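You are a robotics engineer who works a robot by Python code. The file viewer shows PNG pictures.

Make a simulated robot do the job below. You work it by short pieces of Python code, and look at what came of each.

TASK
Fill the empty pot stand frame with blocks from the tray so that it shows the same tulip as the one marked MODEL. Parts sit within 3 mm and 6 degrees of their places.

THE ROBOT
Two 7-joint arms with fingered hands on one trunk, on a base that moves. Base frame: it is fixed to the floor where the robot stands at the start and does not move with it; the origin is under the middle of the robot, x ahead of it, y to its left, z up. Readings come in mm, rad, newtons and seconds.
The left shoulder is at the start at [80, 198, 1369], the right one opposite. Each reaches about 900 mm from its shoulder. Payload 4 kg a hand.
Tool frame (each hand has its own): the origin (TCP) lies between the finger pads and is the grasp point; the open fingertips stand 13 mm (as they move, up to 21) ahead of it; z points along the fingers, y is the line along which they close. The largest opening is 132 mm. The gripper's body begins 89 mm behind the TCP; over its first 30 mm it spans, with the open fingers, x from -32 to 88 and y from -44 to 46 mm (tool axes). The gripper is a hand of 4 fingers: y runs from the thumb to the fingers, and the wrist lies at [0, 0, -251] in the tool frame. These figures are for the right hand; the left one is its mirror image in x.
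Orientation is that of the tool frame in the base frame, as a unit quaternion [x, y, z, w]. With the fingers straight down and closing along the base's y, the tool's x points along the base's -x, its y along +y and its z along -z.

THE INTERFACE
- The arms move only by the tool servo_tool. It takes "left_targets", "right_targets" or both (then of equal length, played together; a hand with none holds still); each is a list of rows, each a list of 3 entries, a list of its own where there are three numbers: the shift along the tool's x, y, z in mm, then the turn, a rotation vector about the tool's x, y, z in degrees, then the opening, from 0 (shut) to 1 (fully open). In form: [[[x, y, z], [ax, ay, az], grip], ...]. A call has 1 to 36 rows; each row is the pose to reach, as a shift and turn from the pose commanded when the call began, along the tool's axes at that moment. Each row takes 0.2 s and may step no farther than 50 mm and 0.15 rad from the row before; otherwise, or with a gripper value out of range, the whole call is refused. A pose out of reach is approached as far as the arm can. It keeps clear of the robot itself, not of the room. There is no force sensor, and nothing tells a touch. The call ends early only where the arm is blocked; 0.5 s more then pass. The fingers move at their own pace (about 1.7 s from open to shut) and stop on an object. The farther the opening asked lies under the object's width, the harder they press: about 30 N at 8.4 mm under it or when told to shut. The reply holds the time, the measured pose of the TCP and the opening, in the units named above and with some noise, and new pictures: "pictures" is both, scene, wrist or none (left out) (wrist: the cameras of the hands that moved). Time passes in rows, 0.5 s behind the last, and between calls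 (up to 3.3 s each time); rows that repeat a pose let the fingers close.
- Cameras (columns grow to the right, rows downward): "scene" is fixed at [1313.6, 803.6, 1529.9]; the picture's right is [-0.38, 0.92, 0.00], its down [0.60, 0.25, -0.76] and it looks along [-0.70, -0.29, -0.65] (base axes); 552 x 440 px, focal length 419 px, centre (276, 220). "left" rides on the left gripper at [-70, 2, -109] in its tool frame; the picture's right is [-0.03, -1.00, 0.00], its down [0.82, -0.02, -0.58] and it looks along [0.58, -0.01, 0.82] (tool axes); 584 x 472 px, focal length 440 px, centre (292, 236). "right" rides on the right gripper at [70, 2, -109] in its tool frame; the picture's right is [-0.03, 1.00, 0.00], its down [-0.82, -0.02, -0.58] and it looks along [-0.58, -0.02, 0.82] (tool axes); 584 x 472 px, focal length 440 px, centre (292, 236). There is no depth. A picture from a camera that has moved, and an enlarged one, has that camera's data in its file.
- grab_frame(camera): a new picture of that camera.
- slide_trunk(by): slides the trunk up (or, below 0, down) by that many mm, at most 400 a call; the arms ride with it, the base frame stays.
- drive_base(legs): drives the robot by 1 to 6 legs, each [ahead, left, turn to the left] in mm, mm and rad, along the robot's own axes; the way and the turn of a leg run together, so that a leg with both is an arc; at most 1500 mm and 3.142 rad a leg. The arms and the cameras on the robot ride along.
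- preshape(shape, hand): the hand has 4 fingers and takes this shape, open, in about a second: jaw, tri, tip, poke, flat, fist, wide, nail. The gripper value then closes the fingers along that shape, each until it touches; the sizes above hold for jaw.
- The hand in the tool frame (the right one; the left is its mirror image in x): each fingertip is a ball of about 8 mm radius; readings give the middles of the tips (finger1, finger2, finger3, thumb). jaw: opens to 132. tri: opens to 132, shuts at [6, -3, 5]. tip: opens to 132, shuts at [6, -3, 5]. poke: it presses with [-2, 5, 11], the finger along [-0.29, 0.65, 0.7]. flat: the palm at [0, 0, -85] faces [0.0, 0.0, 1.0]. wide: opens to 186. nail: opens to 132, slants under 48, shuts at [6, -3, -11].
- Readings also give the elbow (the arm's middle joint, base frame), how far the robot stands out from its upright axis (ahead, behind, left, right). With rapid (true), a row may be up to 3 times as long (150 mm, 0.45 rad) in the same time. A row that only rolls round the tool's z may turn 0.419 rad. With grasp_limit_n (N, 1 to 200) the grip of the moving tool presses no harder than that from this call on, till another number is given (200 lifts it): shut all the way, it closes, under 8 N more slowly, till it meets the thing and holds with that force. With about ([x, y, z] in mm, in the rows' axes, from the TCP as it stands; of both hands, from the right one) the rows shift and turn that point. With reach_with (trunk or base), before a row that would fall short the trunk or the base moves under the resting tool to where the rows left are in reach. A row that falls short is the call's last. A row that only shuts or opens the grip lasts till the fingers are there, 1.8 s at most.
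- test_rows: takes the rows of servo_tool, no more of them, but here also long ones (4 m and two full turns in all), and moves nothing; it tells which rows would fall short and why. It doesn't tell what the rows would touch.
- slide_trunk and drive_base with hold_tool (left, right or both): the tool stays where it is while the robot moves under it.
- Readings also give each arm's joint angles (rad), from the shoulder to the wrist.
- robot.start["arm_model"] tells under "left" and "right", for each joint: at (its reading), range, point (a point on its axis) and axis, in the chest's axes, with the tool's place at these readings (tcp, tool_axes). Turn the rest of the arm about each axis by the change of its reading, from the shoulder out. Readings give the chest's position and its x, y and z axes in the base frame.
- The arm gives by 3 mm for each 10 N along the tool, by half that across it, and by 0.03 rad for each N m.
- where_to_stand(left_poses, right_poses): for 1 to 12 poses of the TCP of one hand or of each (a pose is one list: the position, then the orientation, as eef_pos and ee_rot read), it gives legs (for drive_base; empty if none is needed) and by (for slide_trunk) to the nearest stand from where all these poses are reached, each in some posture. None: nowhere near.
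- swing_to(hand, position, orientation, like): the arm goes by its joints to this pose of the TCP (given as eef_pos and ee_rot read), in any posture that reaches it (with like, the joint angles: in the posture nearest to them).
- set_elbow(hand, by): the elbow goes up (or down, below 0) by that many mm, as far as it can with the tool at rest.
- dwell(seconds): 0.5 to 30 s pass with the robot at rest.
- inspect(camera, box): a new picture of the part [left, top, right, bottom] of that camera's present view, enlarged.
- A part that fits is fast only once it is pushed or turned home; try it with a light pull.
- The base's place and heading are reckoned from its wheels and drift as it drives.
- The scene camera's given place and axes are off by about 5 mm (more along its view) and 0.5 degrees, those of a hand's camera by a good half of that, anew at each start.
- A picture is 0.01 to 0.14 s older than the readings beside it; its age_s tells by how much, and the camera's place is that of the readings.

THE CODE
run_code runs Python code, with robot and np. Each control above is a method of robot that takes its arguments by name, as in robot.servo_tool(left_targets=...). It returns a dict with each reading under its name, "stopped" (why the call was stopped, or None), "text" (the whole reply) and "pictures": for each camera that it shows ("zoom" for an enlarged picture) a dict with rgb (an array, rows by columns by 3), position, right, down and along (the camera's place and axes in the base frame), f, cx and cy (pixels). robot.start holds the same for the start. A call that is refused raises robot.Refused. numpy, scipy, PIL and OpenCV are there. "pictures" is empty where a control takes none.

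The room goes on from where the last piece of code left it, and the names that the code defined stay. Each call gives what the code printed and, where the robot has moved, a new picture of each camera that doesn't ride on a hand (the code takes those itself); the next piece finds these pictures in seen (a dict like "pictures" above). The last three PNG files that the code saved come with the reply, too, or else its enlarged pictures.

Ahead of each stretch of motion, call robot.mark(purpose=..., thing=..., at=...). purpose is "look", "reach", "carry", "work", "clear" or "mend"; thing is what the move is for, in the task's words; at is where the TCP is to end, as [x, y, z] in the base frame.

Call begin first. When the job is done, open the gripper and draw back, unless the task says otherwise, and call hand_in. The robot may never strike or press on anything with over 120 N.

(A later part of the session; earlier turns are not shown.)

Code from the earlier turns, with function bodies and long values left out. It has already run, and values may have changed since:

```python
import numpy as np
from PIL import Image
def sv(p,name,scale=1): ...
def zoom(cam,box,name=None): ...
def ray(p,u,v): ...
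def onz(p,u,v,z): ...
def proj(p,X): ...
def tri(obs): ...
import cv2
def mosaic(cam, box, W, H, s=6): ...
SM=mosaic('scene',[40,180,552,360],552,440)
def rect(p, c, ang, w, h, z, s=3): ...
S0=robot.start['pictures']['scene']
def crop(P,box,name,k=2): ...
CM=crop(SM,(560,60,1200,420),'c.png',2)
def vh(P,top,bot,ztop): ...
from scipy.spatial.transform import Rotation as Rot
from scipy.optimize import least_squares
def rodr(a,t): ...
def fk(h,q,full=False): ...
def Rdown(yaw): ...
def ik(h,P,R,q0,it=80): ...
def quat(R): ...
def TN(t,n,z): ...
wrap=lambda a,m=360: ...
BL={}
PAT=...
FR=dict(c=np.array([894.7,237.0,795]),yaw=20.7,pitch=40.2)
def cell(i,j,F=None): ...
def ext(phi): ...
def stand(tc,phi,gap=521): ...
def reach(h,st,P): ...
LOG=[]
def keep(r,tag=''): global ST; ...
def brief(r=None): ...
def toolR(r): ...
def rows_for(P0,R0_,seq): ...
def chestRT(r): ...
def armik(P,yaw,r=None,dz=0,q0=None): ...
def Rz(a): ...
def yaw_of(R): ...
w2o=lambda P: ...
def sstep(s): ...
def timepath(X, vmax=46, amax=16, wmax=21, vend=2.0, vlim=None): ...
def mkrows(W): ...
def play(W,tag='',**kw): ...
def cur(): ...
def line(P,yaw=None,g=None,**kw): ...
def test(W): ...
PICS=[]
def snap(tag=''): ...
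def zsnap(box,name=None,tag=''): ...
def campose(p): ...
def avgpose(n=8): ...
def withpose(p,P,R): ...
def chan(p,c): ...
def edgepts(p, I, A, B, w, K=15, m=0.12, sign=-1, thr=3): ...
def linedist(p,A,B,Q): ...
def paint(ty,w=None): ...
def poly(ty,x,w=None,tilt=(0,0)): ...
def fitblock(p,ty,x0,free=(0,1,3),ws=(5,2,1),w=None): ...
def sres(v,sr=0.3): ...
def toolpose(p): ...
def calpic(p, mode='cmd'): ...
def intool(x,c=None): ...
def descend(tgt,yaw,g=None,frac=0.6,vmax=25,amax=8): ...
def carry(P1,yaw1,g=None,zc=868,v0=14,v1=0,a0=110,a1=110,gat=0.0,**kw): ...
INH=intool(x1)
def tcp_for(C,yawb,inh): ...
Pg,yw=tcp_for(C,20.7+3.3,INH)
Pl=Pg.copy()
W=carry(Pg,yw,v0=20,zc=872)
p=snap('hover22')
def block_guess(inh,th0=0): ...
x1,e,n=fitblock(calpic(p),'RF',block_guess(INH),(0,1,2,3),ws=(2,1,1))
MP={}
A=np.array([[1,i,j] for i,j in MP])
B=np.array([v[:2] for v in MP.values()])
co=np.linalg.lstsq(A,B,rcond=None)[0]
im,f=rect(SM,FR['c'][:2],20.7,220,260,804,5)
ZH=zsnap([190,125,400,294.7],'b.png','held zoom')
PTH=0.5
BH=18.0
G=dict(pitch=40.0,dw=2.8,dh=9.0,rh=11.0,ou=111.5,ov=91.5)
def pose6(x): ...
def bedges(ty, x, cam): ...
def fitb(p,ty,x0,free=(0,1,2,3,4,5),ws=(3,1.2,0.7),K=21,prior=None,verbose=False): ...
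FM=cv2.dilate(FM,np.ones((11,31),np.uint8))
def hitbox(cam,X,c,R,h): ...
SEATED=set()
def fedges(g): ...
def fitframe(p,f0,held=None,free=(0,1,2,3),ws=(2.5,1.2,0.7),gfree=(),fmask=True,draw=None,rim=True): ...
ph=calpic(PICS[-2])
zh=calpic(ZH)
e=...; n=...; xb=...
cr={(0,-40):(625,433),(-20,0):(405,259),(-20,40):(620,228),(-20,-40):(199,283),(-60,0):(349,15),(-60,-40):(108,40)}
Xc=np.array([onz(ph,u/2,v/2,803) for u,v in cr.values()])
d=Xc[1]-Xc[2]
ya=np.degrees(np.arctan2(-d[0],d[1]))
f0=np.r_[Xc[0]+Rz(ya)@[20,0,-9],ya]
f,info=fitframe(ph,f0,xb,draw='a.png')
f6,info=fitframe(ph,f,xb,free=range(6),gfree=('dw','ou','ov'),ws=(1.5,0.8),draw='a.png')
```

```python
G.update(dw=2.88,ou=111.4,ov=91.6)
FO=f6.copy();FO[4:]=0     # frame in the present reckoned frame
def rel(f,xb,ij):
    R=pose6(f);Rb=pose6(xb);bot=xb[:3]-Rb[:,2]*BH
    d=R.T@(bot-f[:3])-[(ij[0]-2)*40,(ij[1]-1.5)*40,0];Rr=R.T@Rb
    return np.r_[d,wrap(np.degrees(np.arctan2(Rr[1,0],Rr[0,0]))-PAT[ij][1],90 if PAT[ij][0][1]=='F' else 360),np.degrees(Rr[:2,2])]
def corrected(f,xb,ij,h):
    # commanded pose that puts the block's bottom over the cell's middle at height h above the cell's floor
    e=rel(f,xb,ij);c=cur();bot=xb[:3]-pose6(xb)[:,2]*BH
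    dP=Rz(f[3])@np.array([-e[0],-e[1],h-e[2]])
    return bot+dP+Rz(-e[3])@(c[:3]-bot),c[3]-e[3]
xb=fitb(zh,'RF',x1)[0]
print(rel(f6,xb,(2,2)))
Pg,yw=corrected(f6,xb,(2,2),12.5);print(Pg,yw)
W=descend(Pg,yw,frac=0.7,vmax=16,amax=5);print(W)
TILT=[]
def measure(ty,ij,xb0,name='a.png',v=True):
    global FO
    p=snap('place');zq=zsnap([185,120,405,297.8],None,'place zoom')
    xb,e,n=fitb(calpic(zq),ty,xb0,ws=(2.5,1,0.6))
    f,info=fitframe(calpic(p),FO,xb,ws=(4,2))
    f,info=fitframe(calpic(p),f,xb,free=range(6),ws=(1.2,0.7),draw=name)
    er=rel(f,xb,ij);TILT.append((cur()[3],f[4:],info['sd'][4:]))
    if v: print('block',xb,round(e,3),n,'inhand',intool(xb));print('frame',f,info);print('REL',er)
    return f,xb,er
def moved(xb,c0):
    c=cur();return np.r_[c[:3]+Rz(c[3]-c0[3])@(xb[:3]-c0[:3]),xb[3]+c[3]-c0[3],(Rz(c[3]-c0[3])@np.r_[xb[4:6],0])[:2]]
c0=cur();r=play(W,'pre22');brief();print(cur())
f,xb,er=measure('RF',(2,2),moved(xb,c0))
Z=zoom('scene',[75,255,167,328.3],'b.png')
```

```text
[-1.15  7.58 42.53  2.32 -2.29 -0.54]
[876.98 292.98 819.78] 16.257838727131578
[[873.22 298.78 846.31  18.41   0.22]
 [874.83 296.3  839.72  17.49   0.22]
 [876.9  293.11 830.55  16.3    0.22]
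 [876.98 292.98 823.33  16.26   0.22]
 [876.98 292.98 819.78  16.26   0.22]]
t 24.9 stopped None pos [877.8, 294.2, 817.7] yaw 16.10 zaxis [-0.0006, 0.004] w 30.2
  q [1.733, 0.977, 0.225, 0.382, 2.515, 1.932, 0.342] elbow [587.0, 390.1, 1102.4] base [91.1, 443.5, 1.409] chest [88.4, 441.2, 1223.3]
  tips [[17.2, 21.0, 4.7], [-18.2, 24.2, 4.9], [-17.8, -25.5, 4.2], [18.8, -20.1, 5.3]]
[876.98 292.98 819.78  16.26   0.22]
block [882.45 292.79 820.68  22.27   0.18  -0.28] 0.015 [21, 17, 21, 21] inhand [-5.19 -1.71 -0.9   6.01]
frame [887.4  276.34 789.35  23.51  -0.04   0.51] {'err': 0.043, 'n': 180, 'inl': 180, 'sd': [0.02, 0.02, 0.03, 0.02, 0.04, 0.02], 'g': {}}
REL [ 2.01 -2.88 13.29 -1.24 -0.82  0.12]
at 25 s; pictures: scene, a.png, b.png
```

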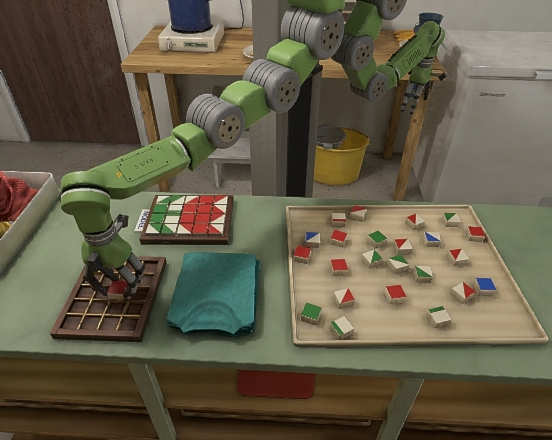

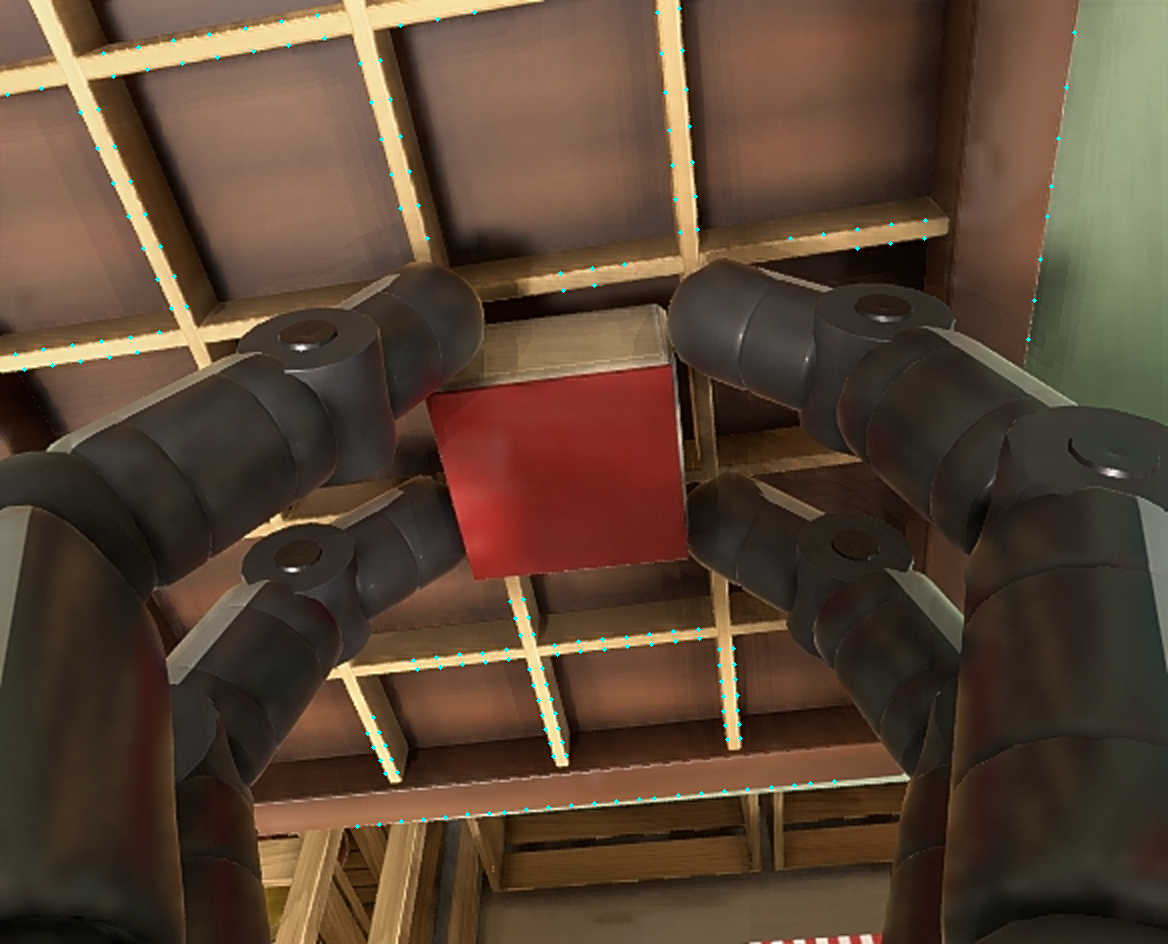

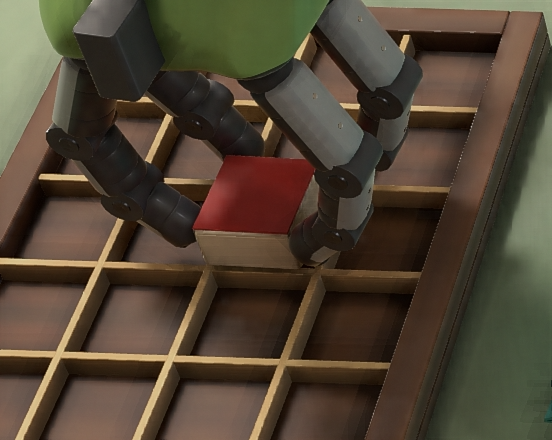

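```python
print([ (q['tag'],toolpose(q)[0],q['age_s']) for q in PICS[-6:]])
f,xb,er=measure('RF',(2,2),xb)
print(toolpose(PICS[-1])[0])
for tag,rr in LOG[2:]:
    c,Rch=chestRT(rr);P_,R_=fk('right',rr['right_joint angles']);print(tag,rr['time'],c+Rch@P_,rr['right_eef_pos'],rr['right_joint angles'])
```

```text
[('held24', array([ 618.96, 1020.45,  806.97]), 0.048), ('held zoom', array([ 618.96, 1020.45,  806.97]), 0.048), ('hover22', array([872.21, 303.5 , 847.9 ]), 0.049), ('held zoom', array([872.21, 303.5 , 847.9 ]), 0.049), ('place', array([878.  , 294.59, 818.15]), 0.029), ('place zoom', array([878.  , 294.59, 818.15]), 0.029)]
block [882.45 292.79 820.67  22.27   0.18  -0.29] 0.014 [21, 17, 21, 21] inhand [-5.19 -1.71 -0.9   6.01]
frame [887.4  276.34 789.35  23.51  -0.04   0.52] {'err': 0.041, 'n': 180, 'inl': 179, 'sd': [0.02, 0.02, 0.03, 0.02, 0.04, 0.02], 'g': {}}
REL [ 2.01 -2.88 13.29 -1.24 -0.82  0.13]
[878.   294.59 818.15]
over24 12.6 [ 612.62 1013.37 1045.14] [612.5, 1015.3, 1044.6] [0.384, 0.92, 0.4, 0.424, 2.388, 2.166, 1.03]
trunk 15.2 [ 611.36 1012.69  865.73] [611.4, 1014.1, 864.7] [0.384, 0.923, 0.377, 0.443, 2.386, 2.168, 1.028]
down24 16.7 [ 615.9  1017.48  807.26] [614.7, 1019.7, 807.4] [0.386, 1.044, 0.115, 0.417, 2.522, 1.92, 1.155]
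close24 18.1 [ 617.71 1019.66  806.65] [617.1, 1020.3, 805.9] [0.387, 1.086, 0.072, 0.396, 2.539, 1.887, 1.169]
carry24 23.5 [871.76 302.59 847.08] [870.3, 302.4, 847.7] [1.723, 0.848, 0.436, 0.408, 2.433, 2.089, 0.218]
pre22 24.9 [878.84 293.25 816.98] [877.8, 294.2, 817.7] [1.733, 0.977, 0.225, 0.382, 2.515, 1.932, 0.342]
at 25 s; pictures: a.png
```

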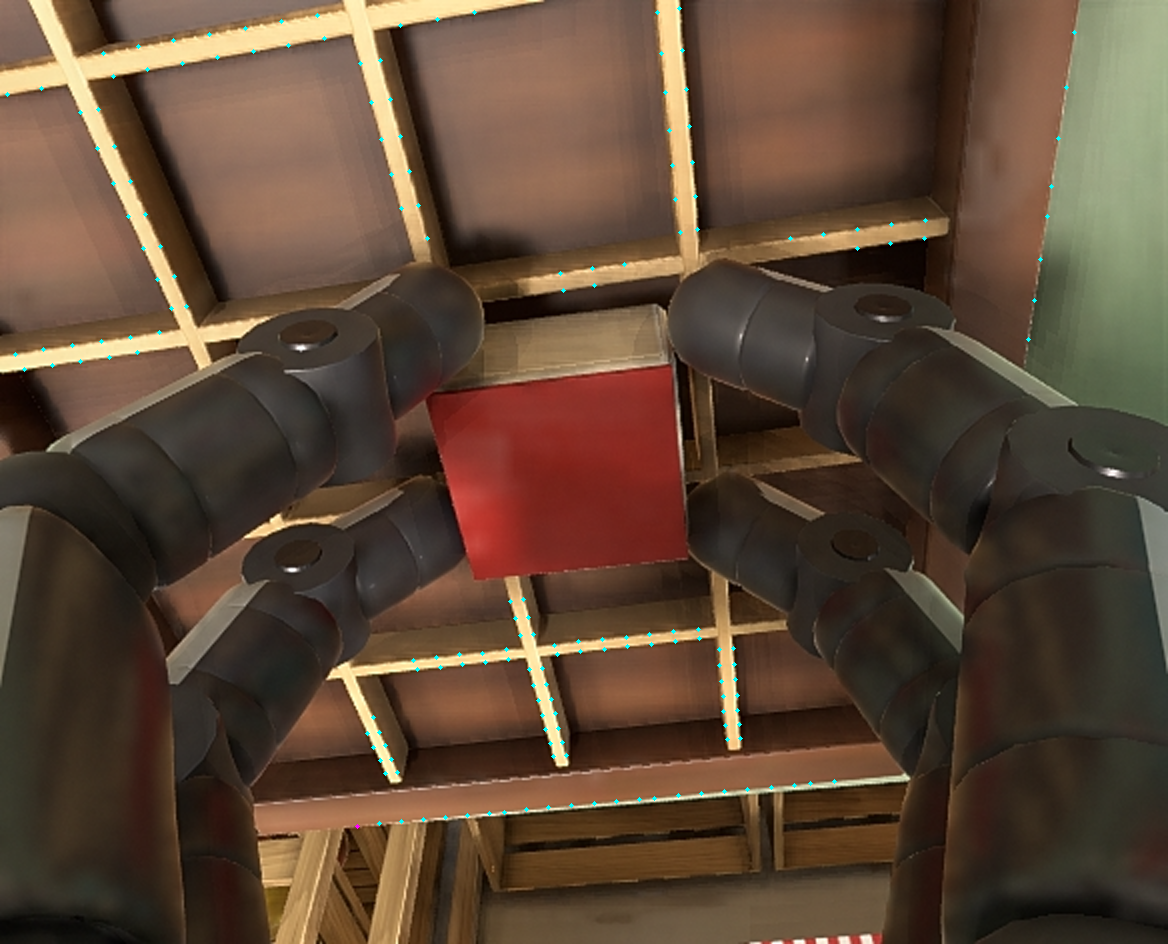

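```python
Pg,yw=corrected(f,xb,(2,2),11.0);c0=cur();b=np.r_[Pg,yw,c0[4]];print(b-c0)
r=play([(b+c0)/2,b],'fine22');brief();print(cur())
f,xb,er=measure('RF',(2,2),moved(xb,c0))
Z=zoom('scene',[75,255,167,328.3],'b.png')
```

```text
[-3.    1.72 -2.29  1.24  0.  ]
t 25.7 stopped None pos [874.9, 295.1, 816.8] yaw 17.49 zaxis [-0.0023, 0.0017] w 30.3
  q [1.731, 0.942, 0.258, 0.396, 2.508, 1.948, 0.311] elbow [584.0, 394.1, 1097.1] base [91.1, 443.5, 1.409] chest [88.3, 441.3, 1223.3]
  tips [[17.2, 21.0, 4.7], [-18.2, 24.2, 4.9], [-17.8, -25.5, 4.2], [18.8, -20.1, 5.3]]
[873.99 294.7  817.49  17.5    0.22]
block [879.37 294.67 818.13  23.44   0.5   -1.23] 0.015 [21, 18, 21, 21] inhand [-5.12 -1.65 -0.63  5.94]
frame [887.58 276.9  789.16  23.45  -0.2    0.38] {'err': 0.045, 'n': 178, 'inl': 178, 'sd': [0.02, 0.02, 0.04, 0.01, 0.03, 0.02], 'g': {}}
REL [-0.13 -0.45 10.98 -0.01 -1.76 -0.  ]
at 26 s; pictures: scene, a.png, b.png
```

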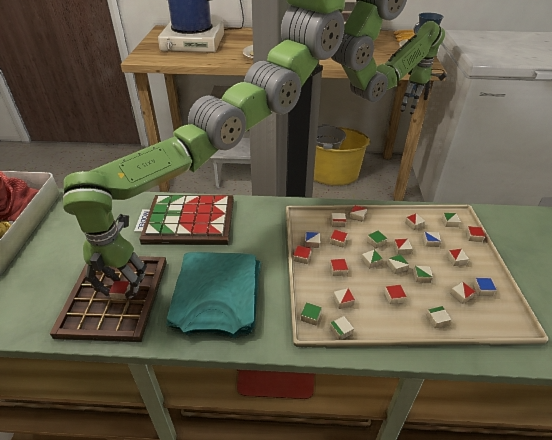

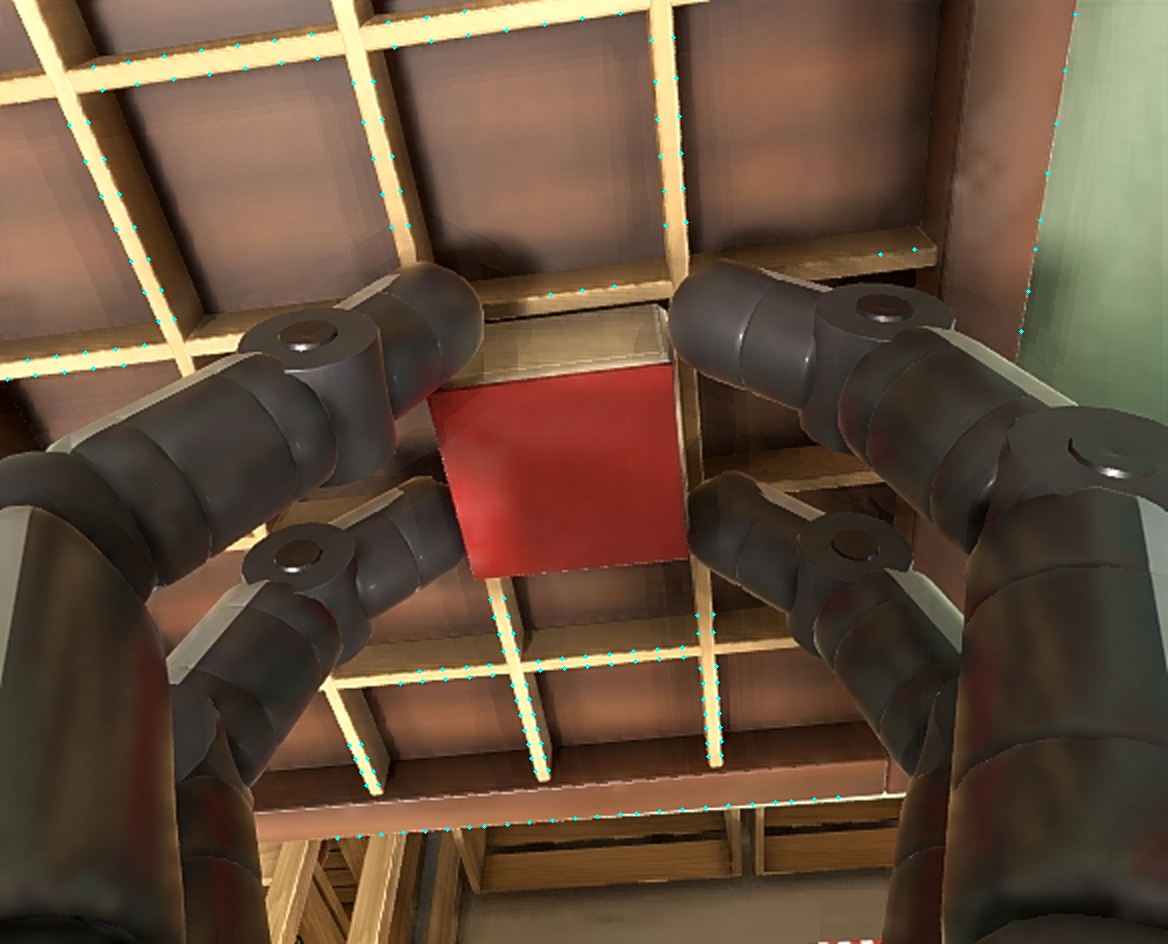

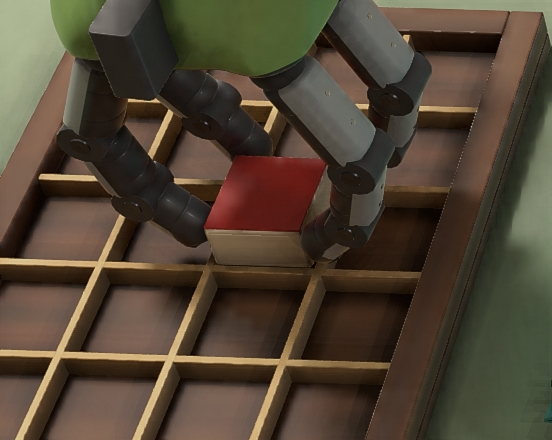

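```python
FS,info=fitframe(SM,np.r_[FR['c'],20.7],free=range(6),ws=(3,1.5,0.7),fmask=False,gfree=('dw',));print(FS,info)
def scene_check(ty,ij,f,xb,Z):
    # the held block, as the hand camera has it, seen in the scene picture
    R=pose6(FS)@pose6(f).T;c=FS[:3]+R@(xb[:3]-f[:3]);Rb=R@pose6(xb)
    x0=np.r_[c,np.degrees(np.arctan2(Rb[1,0],Rb[0,0])),np.degrees([-Rb[1,2],Rb[0,2]])]
    xs,e,n=fitb(Z,ty,x0,free=(0,1,3),ws=(2.5,1,0.7))
    return pose6(FS).T@(xs[:3]-x0[:3]),xs[3]-x0[3],e,n
print(scene_check('RF',(2,2),f,xb,Z))
sv(Z,'b.png',2)
Zq=zsnap([220,125,360,238],'a.png','z')
```

```text
[894.23 236.23 793.37  20.42  -0.46   0.35] {'err': 0.032, 'n': 504, 'inl': 504, 'sd': [0.08, 0.11, 0.14, 0.01, 0.02, 0.01, 0.02], 'g': {'dw': 2.73}}
(array([1.34, 0.33, 0.01]), np.float64(-0.20797982595800946), np.float64(0.08783643924665341), [13, 0, 20, 20])
at 26 s; pictures: b.png, a.png
```

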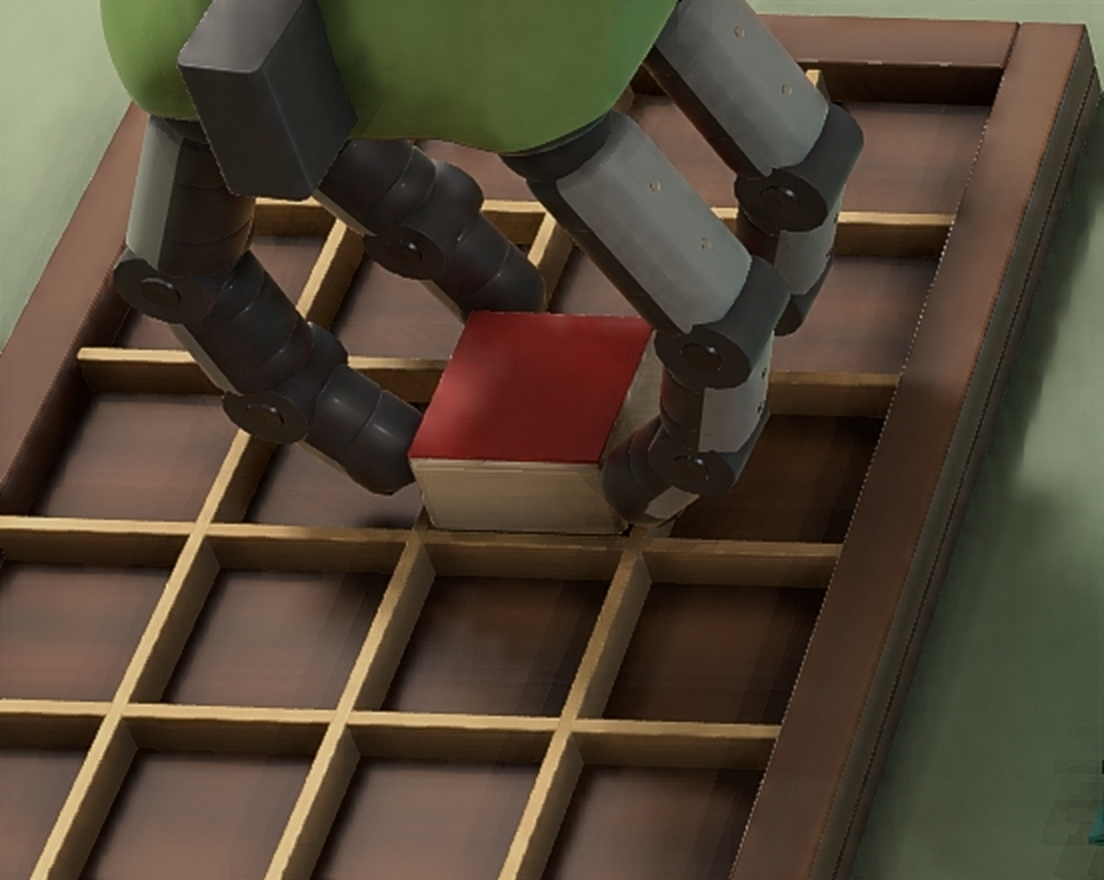

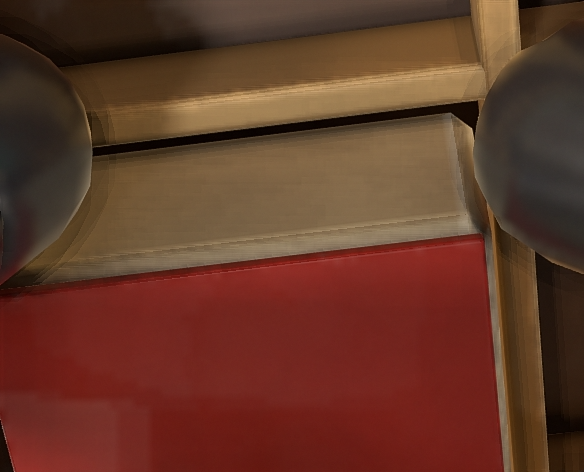

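```python
def inplane(p,uv,c,R,axis,val):
    o,d=ray(p,*uv);o=R.T@(o-c);d=R.T@d;return o+d*(val-o[axis])/d[axis]
for PW in (34.45,34.6,34.75,34.9):
    zq=calpic(PICS[-2]);xb_,e,n=fitb(zq,'RF',xb);print(PW,rel(f,xb_,(2,2)),scene_check('RF',(2,2),f,xb_,Z))
PW=34.75
xb,e,n=fitb(zq,'RF',xb);Rb=pose6(xb);zc=calpic(Zq)
for val in (-17.0,-17.5,-18): print('near face',val,'bottom',inplane(zc,(300,132),xb[:3],Rb,0,val),'bottom corner',inplane(zc,(452,113),xb[:3],Rb,0,val),'bevel line',inplane(zc,(300,235),xb[:3],Rb,0,val),'paint foot',inplane(zc,(300,255),xb[:3],Rb,0,val))
for h in (-1,-1.5,-2): print('side silhouette',inplane(zc,(497,300),xb[:3],Rb,2,h),inplane(zc,(507,450),xb[:3],Rb,2,h))
print('vertical edge',inplane(zc,(473,130),xb[:3],Rb,0,-16.5))
Rf=pose6(f)
print('divider',inplane(zc,(300,121),f[:3],Rf,2,9),inplane(zc,(300,84),f[:3],Rf,2,9),inplane(zc,(300,37),f[:3],Rf,0,-21.44))
R_=pose6(FS)@Rf.T;cS=FS[:3]+R_@(xb[:3]-f[:3]);RS=R_@Rb
for val in (17,17.5,18): print('far face',inplane(Z,(520/2,531/2),cS,RS,0,val),inplane(Z,(520/2,461/2),cS,RS,0,val))
Zs=zoom('scene',[100,280,135,308],'b.png')
```

```text
34.45 [-0.13 -0.45 10.98 -0.01 -1.76 -0.  ] (array([1.34, 0.33, 0.01]), np.float64(-0.20940634747464415), np.float64(0.08805776535531223), [13, 0, 20, 20])
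34.6 [ 0.2  -0.51 10.52 -0.01 -1.76 -0.  ] (array([0.27, 0.17, 0.  ]), np.float64(-0.2962177272814621), np.float64(0.05777495451971032), [18, 21, 21, 2])
34.75 [ 0.53 -0.56 10.06 -0.01 -1.77 -0.  ] (array([-0.36,  0.02, -0.  ]), np.float64(-0.40475641521979), np.float64(0.05824951414229528), [17, 20, 21, 10])
34.9 [ 0.86 -0.62  9.6  -0.01 -1.77 -0.  ] (array([-1.02, -0.12, -0.01]), np.float64(-0.45687900953559435), np.float64(0.06626050350100267), [10, 20, 20, 21])
near face -17.0 bottom [-17.     5.06 -21.72] bottom corner [-17.    16.71 -21.79] bevel line [-17.     5.08  -4.25] paint foot [-17.     5.09  -1.27]
near face -17.5 bottom [-17.5    5.13 -20.56] bottom corner [-17.5   16.67 -20.63] bevel line [-17.5    5.15  -3.24] paint foot [-17.5    5.15  -0.29]
near face -18 bottom [-18.     5.2  -19.39] bottom corner [-18.    16.63 -19.46] bevel line [-18.     5.22  -2.23] paint foot [-18.     5.22   0.7 ]
side silhouette [-12.01  17.94  -1.  ] [ 0.26 17.77 -1.  ]
side silhouette [-11.73  17.96  -1.5 ] [ 0.6  17.79 -1.5 ]
side silhouette [-11.45  17.98  -2.  ] [ 0.93 17.82 -2.  ]
vertical edge [-16.5   18.07 -19.32]
divider [-18.71  24.81   9.  ] [-21.62  25.19   9.  ] [-21.44  25.19  -0.27]
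far face [ 17.    -1.35 -20.14] [17.    3.2  -0.67]
far face [ 17.5   -1.04 -19.53] [17.5   3.51 -0.08]
far face [ 18.    -0.74 -18.92] [18.    3.81  0.52]
at 26 s; pictures: b.png
```

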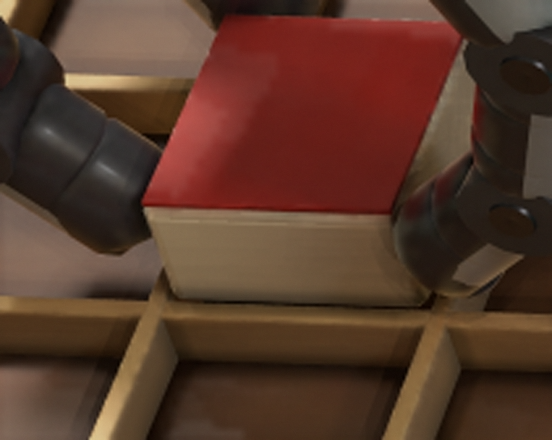

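```python
PW=34.68;BW=35.8;BH=20.5
import inspect as _i
src=None
def boxes_for(f,held):
    R=pose6(f);boxes=[(f[:3]+R@np.array([(i-2)*40,(j-1.5)*40,10.3]),R,np.array([19.,19,11])) for i,j in SEATED]
    for sx in(-1,1):
        boxes+=[(f[:3]+R@np.array([sx*105.,0,5.5]),R,np.array([6.5,91.5,5.4])),(f[:3]+R@np.array([0,sx*85.,5.5]),R,np.array([111.5,6.5,5.4]))]
    if held is not None: Rb=pose6(held);boxes.append((held[:3]-Rb[:,2]*10.3,Rb,np.array([19.2,19.2,11.3])))
    return boxes
def fitframe(p,f0,held=None,free=(0,1,2,3),ws=(2.5,1.2,0.7),gfree=(),fmask=True,draw=None,rim=True,prior=None):
    Is={c:chan(p,c) for c in 'LR'};f=np.r_[f0,np.zeros(6-len(f0))].astype(float);free=list(free);cam=np.array(p['position']);g=dict(G);fp=f.copy()
    for wd in ws:
        R=pose6(f);obs=[];boxes=boxes_for(f,held)
        for k,(a,b,c,sg,kind) in enumerate(fedges(g)):
            A,B=f[:3]+R@a,f[:3]+R@b;n=np.cross(B-A,R[:,2]);facing=(cam-A)@n>0
            if kind=='r' and (facing or not rim): continue
            if min((A-cam)@p['along'],(B-cam)@p['along'])<20: continue
            Q=edgepts(p,Is[c],A,B,wd,K=7,m=0.05,sign=sg,thr=2.5)
            if not len(Q): continue
            X=np.array([onz(p,*q,A[2]) for q in Q]);X=A+np.outer((X-A)@(B-A)/((B-A)@(B-A)),B-A);ok=np.ones(len(Q),bool)
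            for bx in boxes: ok&=~hitbox(cam,X,*bx)
            if fmask:
                q0=np.clip(((Q-[p['cx'],p['cy']])/p['f']*440.3+[292,236]).astype(int),0,[583,471]);ok&=FM[q0[:,1],q0[:,0]]==0
            if ok.sum()>=2: obs.append((k,Q[ok],p['f']/np.linalg.norm(cam-A),0.5 if facing else 1))
        def res(v):
            y=f.copy();y[free]=v[:len(free)];gg=dict(g);gg.update(zip(gfree,v[len(free):]));ed=fedges(gg) if gfree else ED;R=pose6(y)
            r_=np.concatenate([linedist(p,y[:3]+R@ed[k][0],y[:3]+R@ed[k][1],Q)/sc*w for k,Q,sc,w in obs])/0.1
            return r_ if prior is None else np.r_[r_,(y-fp)/prior]
        ED=fedges(g)
        s=least_squares(res,np.r_[f[free],[g[k] for k in gfree]],loss='cauchy',f_scale=1.5 if wd<2 else 5);f[free]=s.x[:len(free)];g.update(zip(gfree,s.x[len(free):]))
    if draw:
        k_=2 if p['rgb'].shape[1]<800 else 1;im=cv2.resize(np.asarray(p['rgb']).astype(np.uint8),None,fx=k_,fy=k_,interpolation=cv2.INTER_CUBIC);i0=0
        for k,Q,sc,w in obs:
            for q in Q: cv2.circle(im,tuple((q*k_).astype(int).tolist()),2,(0,255,255) if abs(s.fun[i0])<2.5 else (255,0,255),-1);i0+=1
        Image.fromarray(im[:int(im.shape[0]*0.85)]).save(draw)
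    sd=np.sqrt(np.diag(np.linalg.pinv(s.jac.T@s.jac)))
    return f,dict(err=round(float(np.median(np.abs(s.fun))*.1),3),n=len(s.fun),inl=int((np.abs(s.fun)<2.5).sum()),sd=np.round(sd,2).tolist(),g={k:round(float(g[k]),2) for k in gfree})
xb,e,n=fitb(zq,'RF',xb);print(rel(f,xb,(2,2)))
Pg,yw=corrected(f,xb,(2,2),3.5);c0=cur();b=np.r_[Pg,yw,c0[4]];print(b-c0)
m=b.copy();m[2]=c0[2]-1.0;m2=b.copy();m2[2]=(m[2]+b[2])/2
r=play([m,m2,b],'insert22');brief();print(cur())
f,xb,er=measure('RF',(2,2),moved(xb,c0))
Z=zoom('scene',[75,255,167,328.3],'b.png')
```

```text
[ 0.46 -0.54  7.78 -0.01 -1.76 -0.  ]
[-0.63  0.31 -4.28  0.01  0.  ]
t 26.6 stopped None pos [872.8, 296.6, 811.3] yaw 17.49 zaxis [-0.0003, 0.002] w 30.3
  q [1.731, 0.929, 0.262, 0.403, 2.512, 1.943, 0.314] elbow [580.4, 392.9, 1093.4] base [91.1, 443.5, 1.409] chest [88.4, 441.3, 1223.4]
  tips [[17.2, 21.0, 4.7], [-18.2, 24.2, 4.9], [-17.8, -25.5, 4.2], [18.8, -20.1, 5.3]]
[873.36 295.01 813.21  17.51   0.22]
block [879.32 295.05 812.93  23.4    0.97  -2.22] 0.017 [21, 16, 21, 21] inhand [-5.7  -1.76  0.29  5.89]
frame [888.38 276.68 789.26  23.48   0.02   0.35] {'err': 0.049, 'n': 183, 'inl': 178, 'sd': [0.02, 0.02, 0.03, 0.01, 0.03, 0.02], 'g': {}}
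REL [-0.14  0.47  3.13 -0.08 -2.73  0.15]
at 27 s; pictures: scene, a.png, b.png
```

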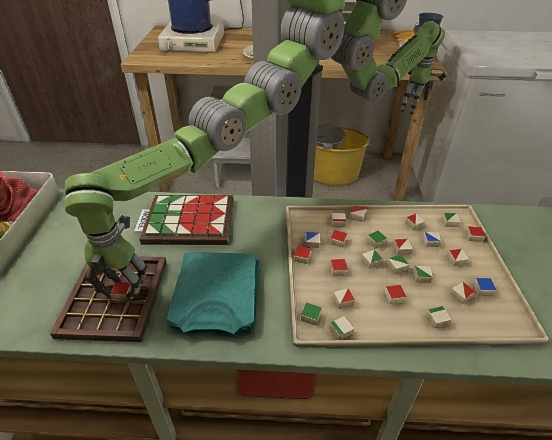

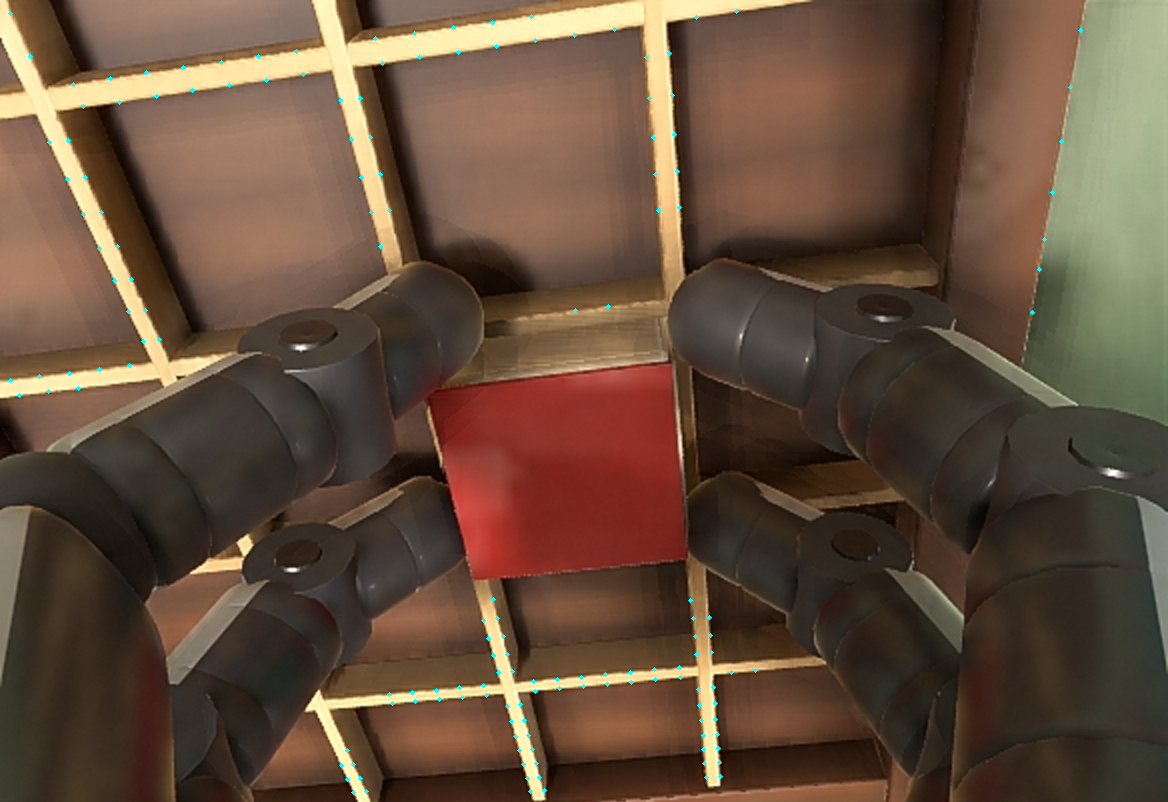

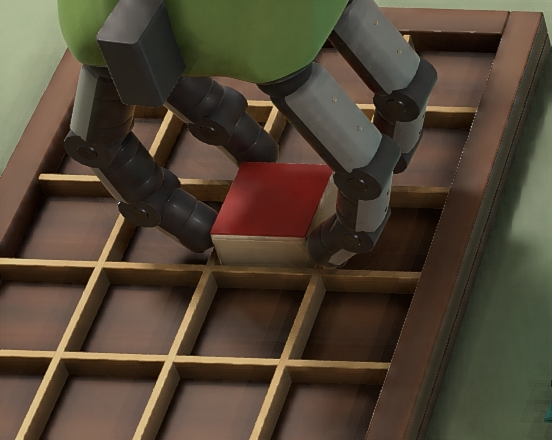

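```python
FO=np.r_[887.8,276.8,789.2,23.45,0,0]
FW=np.r_[888.2,278.0,787.7,23.45,0,0]      # from here on 'world' = the reckoned frame of this first stand
Rso=pose6(FW)@pose6(FS).T
def scenecal(p):
    a,b=campose(p);return withpose(p,FW[:3]+Rso@(a-FS[:3]),Rso@b)
SW=scenecal(SM)
ZT=807.0
B={}
for k,b in BL.items():
    q=proj(SM,b['p']);c=onz(SW,*q,ZT);x0=np.r_[c,b['th']+3.0]
    if b['ty'][0]=='x': B[k]=dict(ty=b['ty'],x=np.r_[x0,0,0]);continue
    xx,e,n=fitb(SW,b['ty'],x0,free=(0,1,3));B[k]=dict(ty=b['ty'],x=xx)
    print(k,b['ty'],xx[:4],round(e,2),n)
im,ft2=rect(SW,(510,830),26.3,560,480,ZT-8.5,2.5)
Image.fromarray(im).save('a.png')
Zs=zoom('scene',[75,255,167,328.3]);
print(proj(scenecal(Zs),np.array(ST['right_eef_pos'])+np.array(ST['right_fingertips'])@toolR(ST).T))
S0w=scenecal(S0);print([onz(S0w,u,v,781) for u,v in [(60,189),(300,198),(550,208)]])
```

```text
1 RT [384.35 688.82 807.   178.92] 0.07 [21, 0, 21]
3 RT [ 351.45  835.47  807.   -126.29] 0.03 [21, 0, 21]
4 GT [ 301.75  920.67  807.   -155.9 ] 0.03 [21, 21, 0]
5 RF [ 332.83  985.48  807.   -162.39] 0.03 [21, 11, 13, 21]
7 RF [502.75 673.37 807.   181.44] 0.09 [8, 21, 21, 5]
8 GF [ 463.36  761.94  807.   -123.06] 0.13 [21, 21, 0, 0]
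9 RT [ 460.97  827.05  807.   -149.2 ] 0.03 [21, 0, 21]
11 RT [ 439.21  956.24  807.   -144.22] 0.03 [21, 0, 21]
12 RF [ 596.54  612.43  807.   -172.23] 0.06 [21, 21, 21, 10]
13 RF [ 597.13  706.38  807.   -148.39] 0.06 [21, 15, 8, 21]
14 GT [535.71 768.96 807.    51.02] 0.03 [21, 0, 21]
15 GT [525.78 829.78 807.   136.56] 0.04 [20, 0, 21]
16 GT [531.06 890.13 807.   -68.01] 0.05 [21, 0, 21]
18 RT [548.61 980.66 807.    58.  ] 0.03 [21, 0, 21]
19 RF [ 619.63  846.11  807.   -145.14] 0.06 [21, 14, 21, 21]
20 RT [679.71 746.37 807.    42.67] 0.03 [21, 0, 21]
21 GF [ 749.71  697.04  807.   -176.7 ] 0.07 [13, 21, 21, 0]
22 GS [756.04 766.64 807.   -35.49] 0.09 [21, 21, 3, 0]
23 GS [ 640.12  943.31  807.   -138.64] 0.08 [4, 0, 21, 21]
24 RF [ 621.79 1021.47  807.   -133.08] 0.05 [16, 21, 21, 0]
[[360.59 166.65]
 [330.9  241.97]
 [201.27 224.48]
 [258.38 152.43]]
[array([ 645.19, -148.  ,  781.  ]), array([372.59, 511.16, 781.  ]), array([ 104.06, 1168.05,  781.  ])]
at 27 s; pictures: a.png
```

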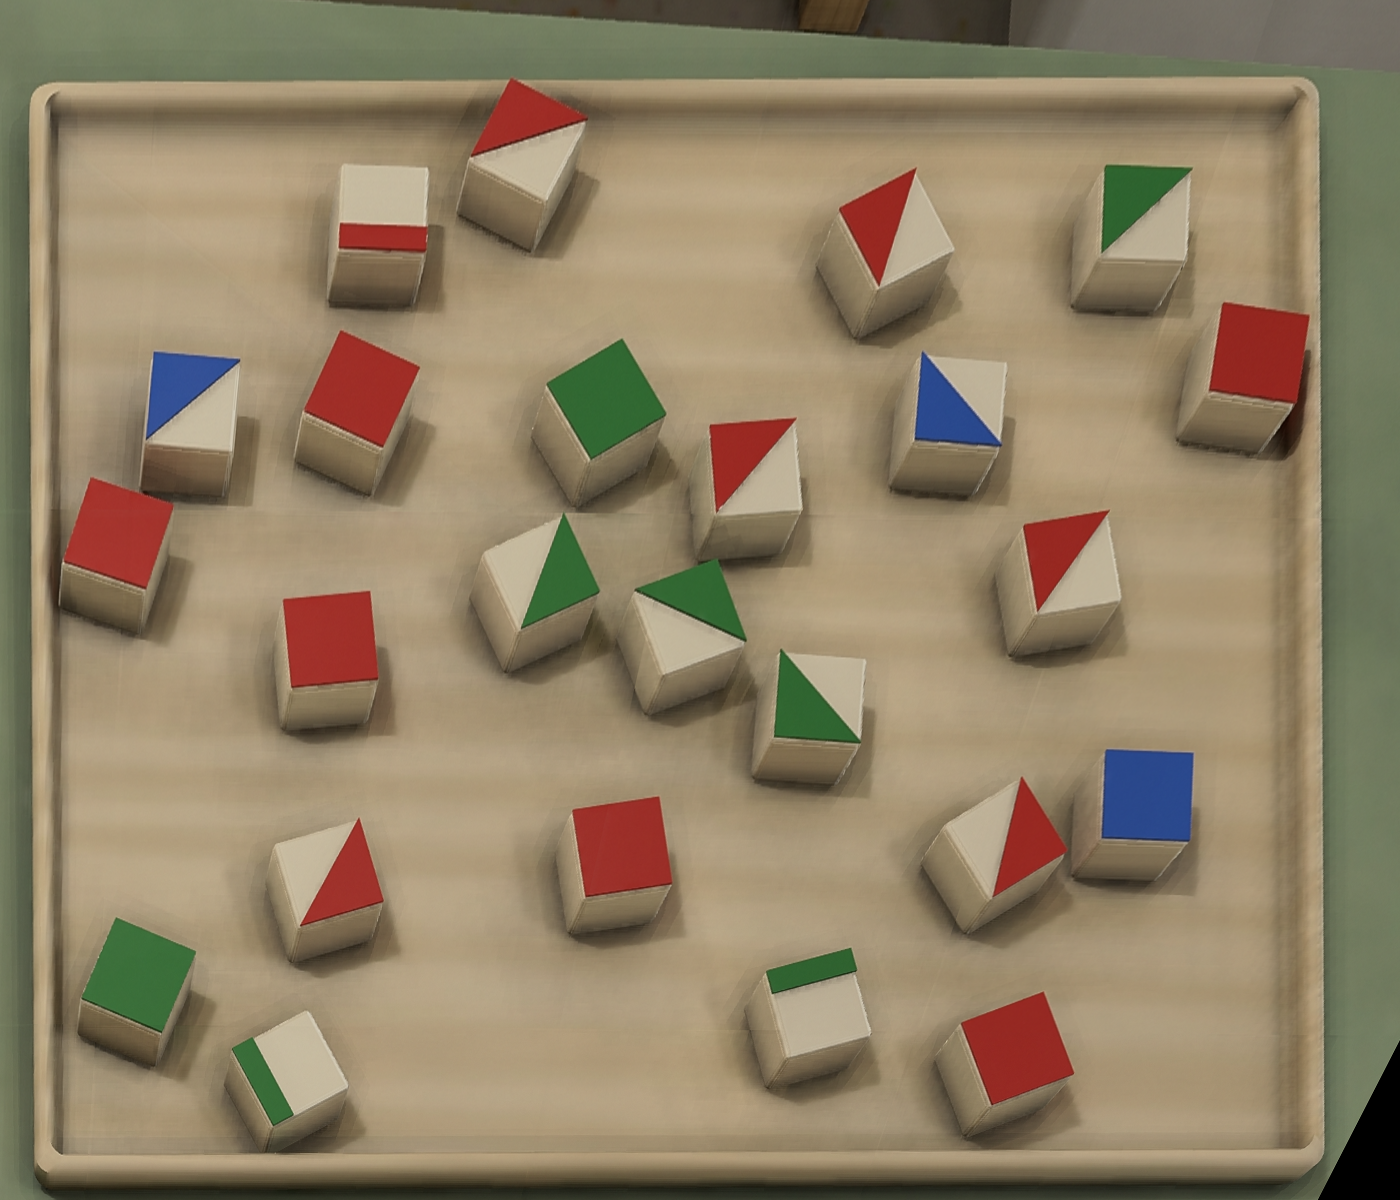

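```python
del B[24]
RIM=[ft2(43,93),ft2(1310,87),ft2(1314,1159),ft2(47,1165)]
def boxdist(X,c,R,h):
    q=np.abs((X-c)@R)-h;return np.linalg.norm(np.maximum(q,0),axis=-1)+np.minimum(q.max(-1),0)
def rimboxes():
    o=[]
    for k in range(4):
        A,B_=RIM[k],RIM[(k+1)%4];d=B_-A;o.append((np.r_[(A+B_)[:2]/2,ZT-18],Rz(np.degrees(np.arctan2(d[1],d[0]))),np.array([np.linalg.norm(d)/2+4.5,4.5,10])))
    return o
def fingerpts(P,yaw,op):
    o=[];Y=8+op/2
    for sx in(-1,1):
        for sy in(-1,1):
            for s in np.linspace(0,24,7): o.append((18*sx,sy*(Y+s*np.sin(0.72)),5-s*np.cos(0.72)))
    return P+np.array(o)@Rdown(yaw).T
def clear(k,yaw,rem,op=44,d=4,off=(0,0)):
    x=B[k]['x'];P=np.r_[x[:2],ZT-d+5]+Rdown(yaw)@np.array([off[0],off[1],0]);X=fingerpts(P,yaw,op)
    cb=min((boxdist(X,np.r_[B[m]['x'][:2],ZT-10.5],Rz(B[m]['x'][3]),np.array([17.9,17.9,10])).min()-8,m) for m in rem if m!=k)
    cr=min(boxdist(X,*bx).min()-8 for bx in rimboxes())
    return round(cb[0],1),cb[1],round(cr,1)
for k in B:
    if B[k]['ty'][0]!='x': print(k,B[k]['ty'],round(B[k]['x'][3]),'hand yaw=th:',clear(k,B[k]['x'][3],B),' th+90:',clear(k,B[k]['x'][3]+90,B))
nn=np.array([np.cos(np.radians(22.35)),np.sin(np.radians(22.35)),0]);tt=np.array([-nn[1],nn[0],0])
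print([onz(S0w,u,v,781)@nn for u,v in [(60,189),(300,198),(550,208)]])
c,Rch=chestRT(ST);print('chest t,n',c@tt,c@nn)
def shoulder(r=None):
    c,Rch=chestRT(r or ST);return c+Rch@np.array([78.6,-199,0]),np.degrees(np.arctan2(Rch[1,0],Rch[0,0]))
def cellp(ij,f=None):
    f=FW if f is None else f;return f[:3]+Rz(f[3])@np.array([(ij[0]-2)*40,(ij[1]-1.5)*40,0])
sh,hd=shoulder()
for dt in (0,-60,-85,-130,-200,-230):
    s_=sh+dt*tt
    ra=lambda P:(int(np.linalg.norm((P-s_)[:2])),int(np.degrees(np.arctan2(*(P-s_)[1::-1]))-hd))
    print(dt,{k:ra(B[k]['x'][:3])[0] for k in (1,3,4,5,11,16,18,19,22,23)})
    for i in range(5): print('    ',[ra(cellp((i,j))) for j in range(4)])
```

```text
1 RT 179 hand yaw=th: (np.float64(2.0), 2, np.float64(-4.0))  th+90: (np.float64(-0.3), 2, np.float64(-3.6))
3 RT -126 hand yaw=th: (np.float64(24.9), 10, np.float64(21.8))  th+90: (np.float64(3.3), 10, np.float64(14.4))
4 GT -156 hand yaw=th: (np.float64(9.0), 5, np.float64(21.3))  th+90: (np.float64(4.9), 5, np.float64(12.0))
5 RF -162 hand yaw=th: (np.float64(7.3), 4, np.float64(-4.0))  th+90: (np.float64(6.6), 4, np.float64(-4.0))
7 RF 181 hand yaw=th: (np.float64(0.4), 6, np.float64(66.8))  th+90: (np.float64(4.6), 2, np.float64(69.1))
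8 GF -123 hand yaw=th: (np.float64(3.3), 9, np.float64(83.4))  th+90: (np.float64(-0.0), 9, np.float64(73.8))
9 RT -149 hand yaw=th: (np.float64(-3.6), 8, np.float64(126.2))  th+90: (np.float64(-5.6), 15, np.float64(101.6))
11 RT -144 hand yaw=th: (np.float64(23.7), 10, np.float64(44.4))  th+90: (np.float64(3.9), 10, np.float64(64.9))
12 RF -172 hand yaw=th: (np.float64(18.5), 6, np.float64(-3.9))  th+90: (np.float64(-1.0), 6, np.float64(-4.0))
13 RF -148 hand yaw=th: (np.float64(16.7), 14, np.float64(56.7))  th+90: (np.float64(23.3), 20, np.float64(79.5))
14 GT 51 hand yaw=th: (np.float64(-4.2), 15, np.float64(136.0))  th+90: (np.float64(2.7), 15, np.float64(139.7))
15 GT 137 hand yaw=th: (np.float64(-2.7), 9, np.float64(150.6))  th+90: (np.float64(-5.3), 14, np.float64(167.1))
16 GT -68 hand yaw=th: (np.float64(7.9), 15, np.float64(121.3))  th+90: (np.float64(-8.4), 15, np.float64(142.4))
18 RT 58 hand yaw=th: (np.float64(-8.5), 17, np.float64(69.4))  th+90: (np.float64(8.1), 17, np.float64(65.2))
19 RF -145 hand yaw=th: (np.float64(21.1), 16, np.float64(84.6))  th+90: (np.float64(17.6), 15, np.float64(62.6))
20 RT 43 hand yaw=th: (np.float64(11.3), 21, np.float64(54.0))  th+90: (np.float64(4.8), 22, np.float64(53.0))
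21 GF -177 hand yaw=th: (np.float64(1.6), 22, np.float64(-4.0))  th+90: (np.float64(19.1), 20, np.float64(-2.9))
22 GS -35 hand yaw=th: (np.float64(3.8), 21, np.float64(-4.0))  th+90: (np.float64(9.6), 21, np.float64(-4.0))
23 GS -139 hand yaw=th: (np.float64(25.7), 18, np.float64(20.3))  th+90: (np.float64(24.6), 19, np.float64(9.6))
[np.float64(540.4427254436102), np.float64(538.9766893413102), np.float64(540.4048702625877)]
chest t,n 374.533476404283 249.56947940908634
0 {1: 219, 3: 352, 4: 433, 5: 499, 11: 490, 16: 465, 18: 553, 19: 482, 22: 537, 23: 570}
     [(616, -109), (585, -107), (556, -104), (527, -101)]
     [(642, -106), (612, -104), (583, -101), (556, -98)]
     [(669, -104), (640, -101), (613, -98), (587, -96)]
     [(697, -101), (669, -99), (643, -96), (619, -93)]
     [(726, -99), (700, -97), (675, -94), (651, -91)]
-60 {1: 265, 3: 404, 4: 489, 5: 553, 11: 537, 16: 504, 18: 594, 19: 511, 22: 549, 23: 603}
     [(571, -105), (542, -102), (514, -99), (488, -96)]
     [(598, -102), (571, -100), (544, -96), (520, -93)]
     [(627, -100), (601, -97), (576, -94), (553, -91)]
     [(657, -97), (632, -95), (608, -92), (586, -88)]
     [(688, -95), (664, -93), (641, -90), (621, -87)]
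-85 {1: 285, 3: 427, 4: 512, 5: 576, 11: 558, 16: 521, 18: 612, 19: 524, 22: 556, 23: 618}
     [(553, -103), (525, -100), (498, -97), (473, -93)]
     [(581, -101), (554, -98), (529, -94), (506, -91)]
     [(611, -98), (585, -95), (561, -92), (539, -88)]
     [(641, -96), (617, -93), (595, -90), (574, -86)]
     [(673, -94), (650, -91), (629, -88), (609, -84)]
-130 {1: 324, 3: 468, 4: 555, 5: 618, 11: 596, 16: 554, 18: 646, 19: 551, 22: 572, 23: 646}
     [(522, -100), (495, -97), (471, -93), (448, -89)]
     [(552, -97), (527, -94), (504, -90), (483, -86)]
     [(583, -95), (559, -91), (538, -88), (518, -84)]
     [(615, -92), (593, -89), (572, -86), (554, -82)]
     [(648, -90), (627, -87), (608, -84), (590, -81)]
-200 {1: 386, 3: 533, 4: 622, 5: 684, 11: 657, 16: 608, 18: 700, 19: 597, 22: 601, 23: 694}
     [(478, -94), (455, -90), (435, -85), (417, -80)]
     [(510, -91), (489, -87), (470, -83), (454, -78)]
     [(544, -89), (524, -85), (506, -81), (491, -77)]
     [(578, -87), (560, -83), (543, -79), (529, -75)]
     [(613, -85), (596, -81), (580, -78), (567, -74)]
-230 {1: 414, 3: 561, 4: 651, 5: 712, 11: 683, 16: 632, 18: 724, 19: 617, 22: 616, 23: 715}
     [(461, -91), (440, -86), (422, -82), (406, -77)]
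     [(495, -88), (475, -84), (458, -80), (444, -75)]
     [(529, -86), (511, -82), (495, -78), (483, -73)]
     [(565, -84), (548, -80), (533, -76), (521, -72)]
     [(600, -82), (584, -79), (571, -75), (560, -71)]
at 27 s; pictures: none, as the robot has not moved
```

```python
WO=dict(a=0.0,t=np.zeros(3))
OP=43/132
def release_rows(g=OP):
    a=cur();b=a.copy();b[4]=g;return b
b=release_rows();top=b.copy();top[2]=862
up=timepath(b+np.linspace(0,1,100)[:,None]*(top-b),vmax=25,amax=9)
robot.mark(purpose='clear',thing='red block',at=top[:3].tolist())
r=play(np.vstack([b,up]),'rel22');brief();print(cur())
SEATED.add((2,2))
def seated_check(ij,p,f=None):
    q=calpic(p)
    if f is None:
        f,info=fitframe(q,FO,None,ws=(4,2));f,info=fitframe(q,f,None,free=range(6),ws=(1.2,0.7),draw='a.png');print('frame',f,info)
    x0=np.r_[f[:3]+pose6(f)@np.array([(ij[0]-2)*40,(ij[1]-1.5)*40,BH]),f[3]+PAT[ij][1],f[4:]]
    xb,e,n=fitb(q,PAT[ij][0],x0,ws=(2,1,0.6));print('seated',ij,rel(f,xb,ij),round(e,3),n)
    return f
p=snap('after22');f=seated_check((2,2),p)
```

```text
t 28.7 stopped None pos [873.7, 298.6, 860.8] yaw 17.49 zaxis [-0.0023, 0.0017] w 42.3
  q [1.73, 0.888, 0.414, 0.403, 2.417, 2.112, 0.225] elbow [580.0, 393.9, 1109.2] base [91.1, 443.5, 1.409] chest [88.4, 441.2, 1223.3]
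  tips [[19.3, 29.3, 6.0], [-17.6, 29.3, 6.2], [-17.4, -28.7, 5.2], [18.6, -30.3, 6.4]]
[873.36 295.01 862.    17.51   0.33]
frame [888.41 275.33 789.51  23.54   0.07   0.5 ] {'err': 0.041, 'n': 171, 'inl': 171, 'sd': [0.03, 0.02, 0.05, 0.02, 0.04, 0.03], 'g': {}}
seated (2, 2) [ 1.   -0.23 -1.04 -0.18 -0.62  0.26] 0.023 [21, 21, 21, 21]
at 29 s; pictures: scene, a.png
```

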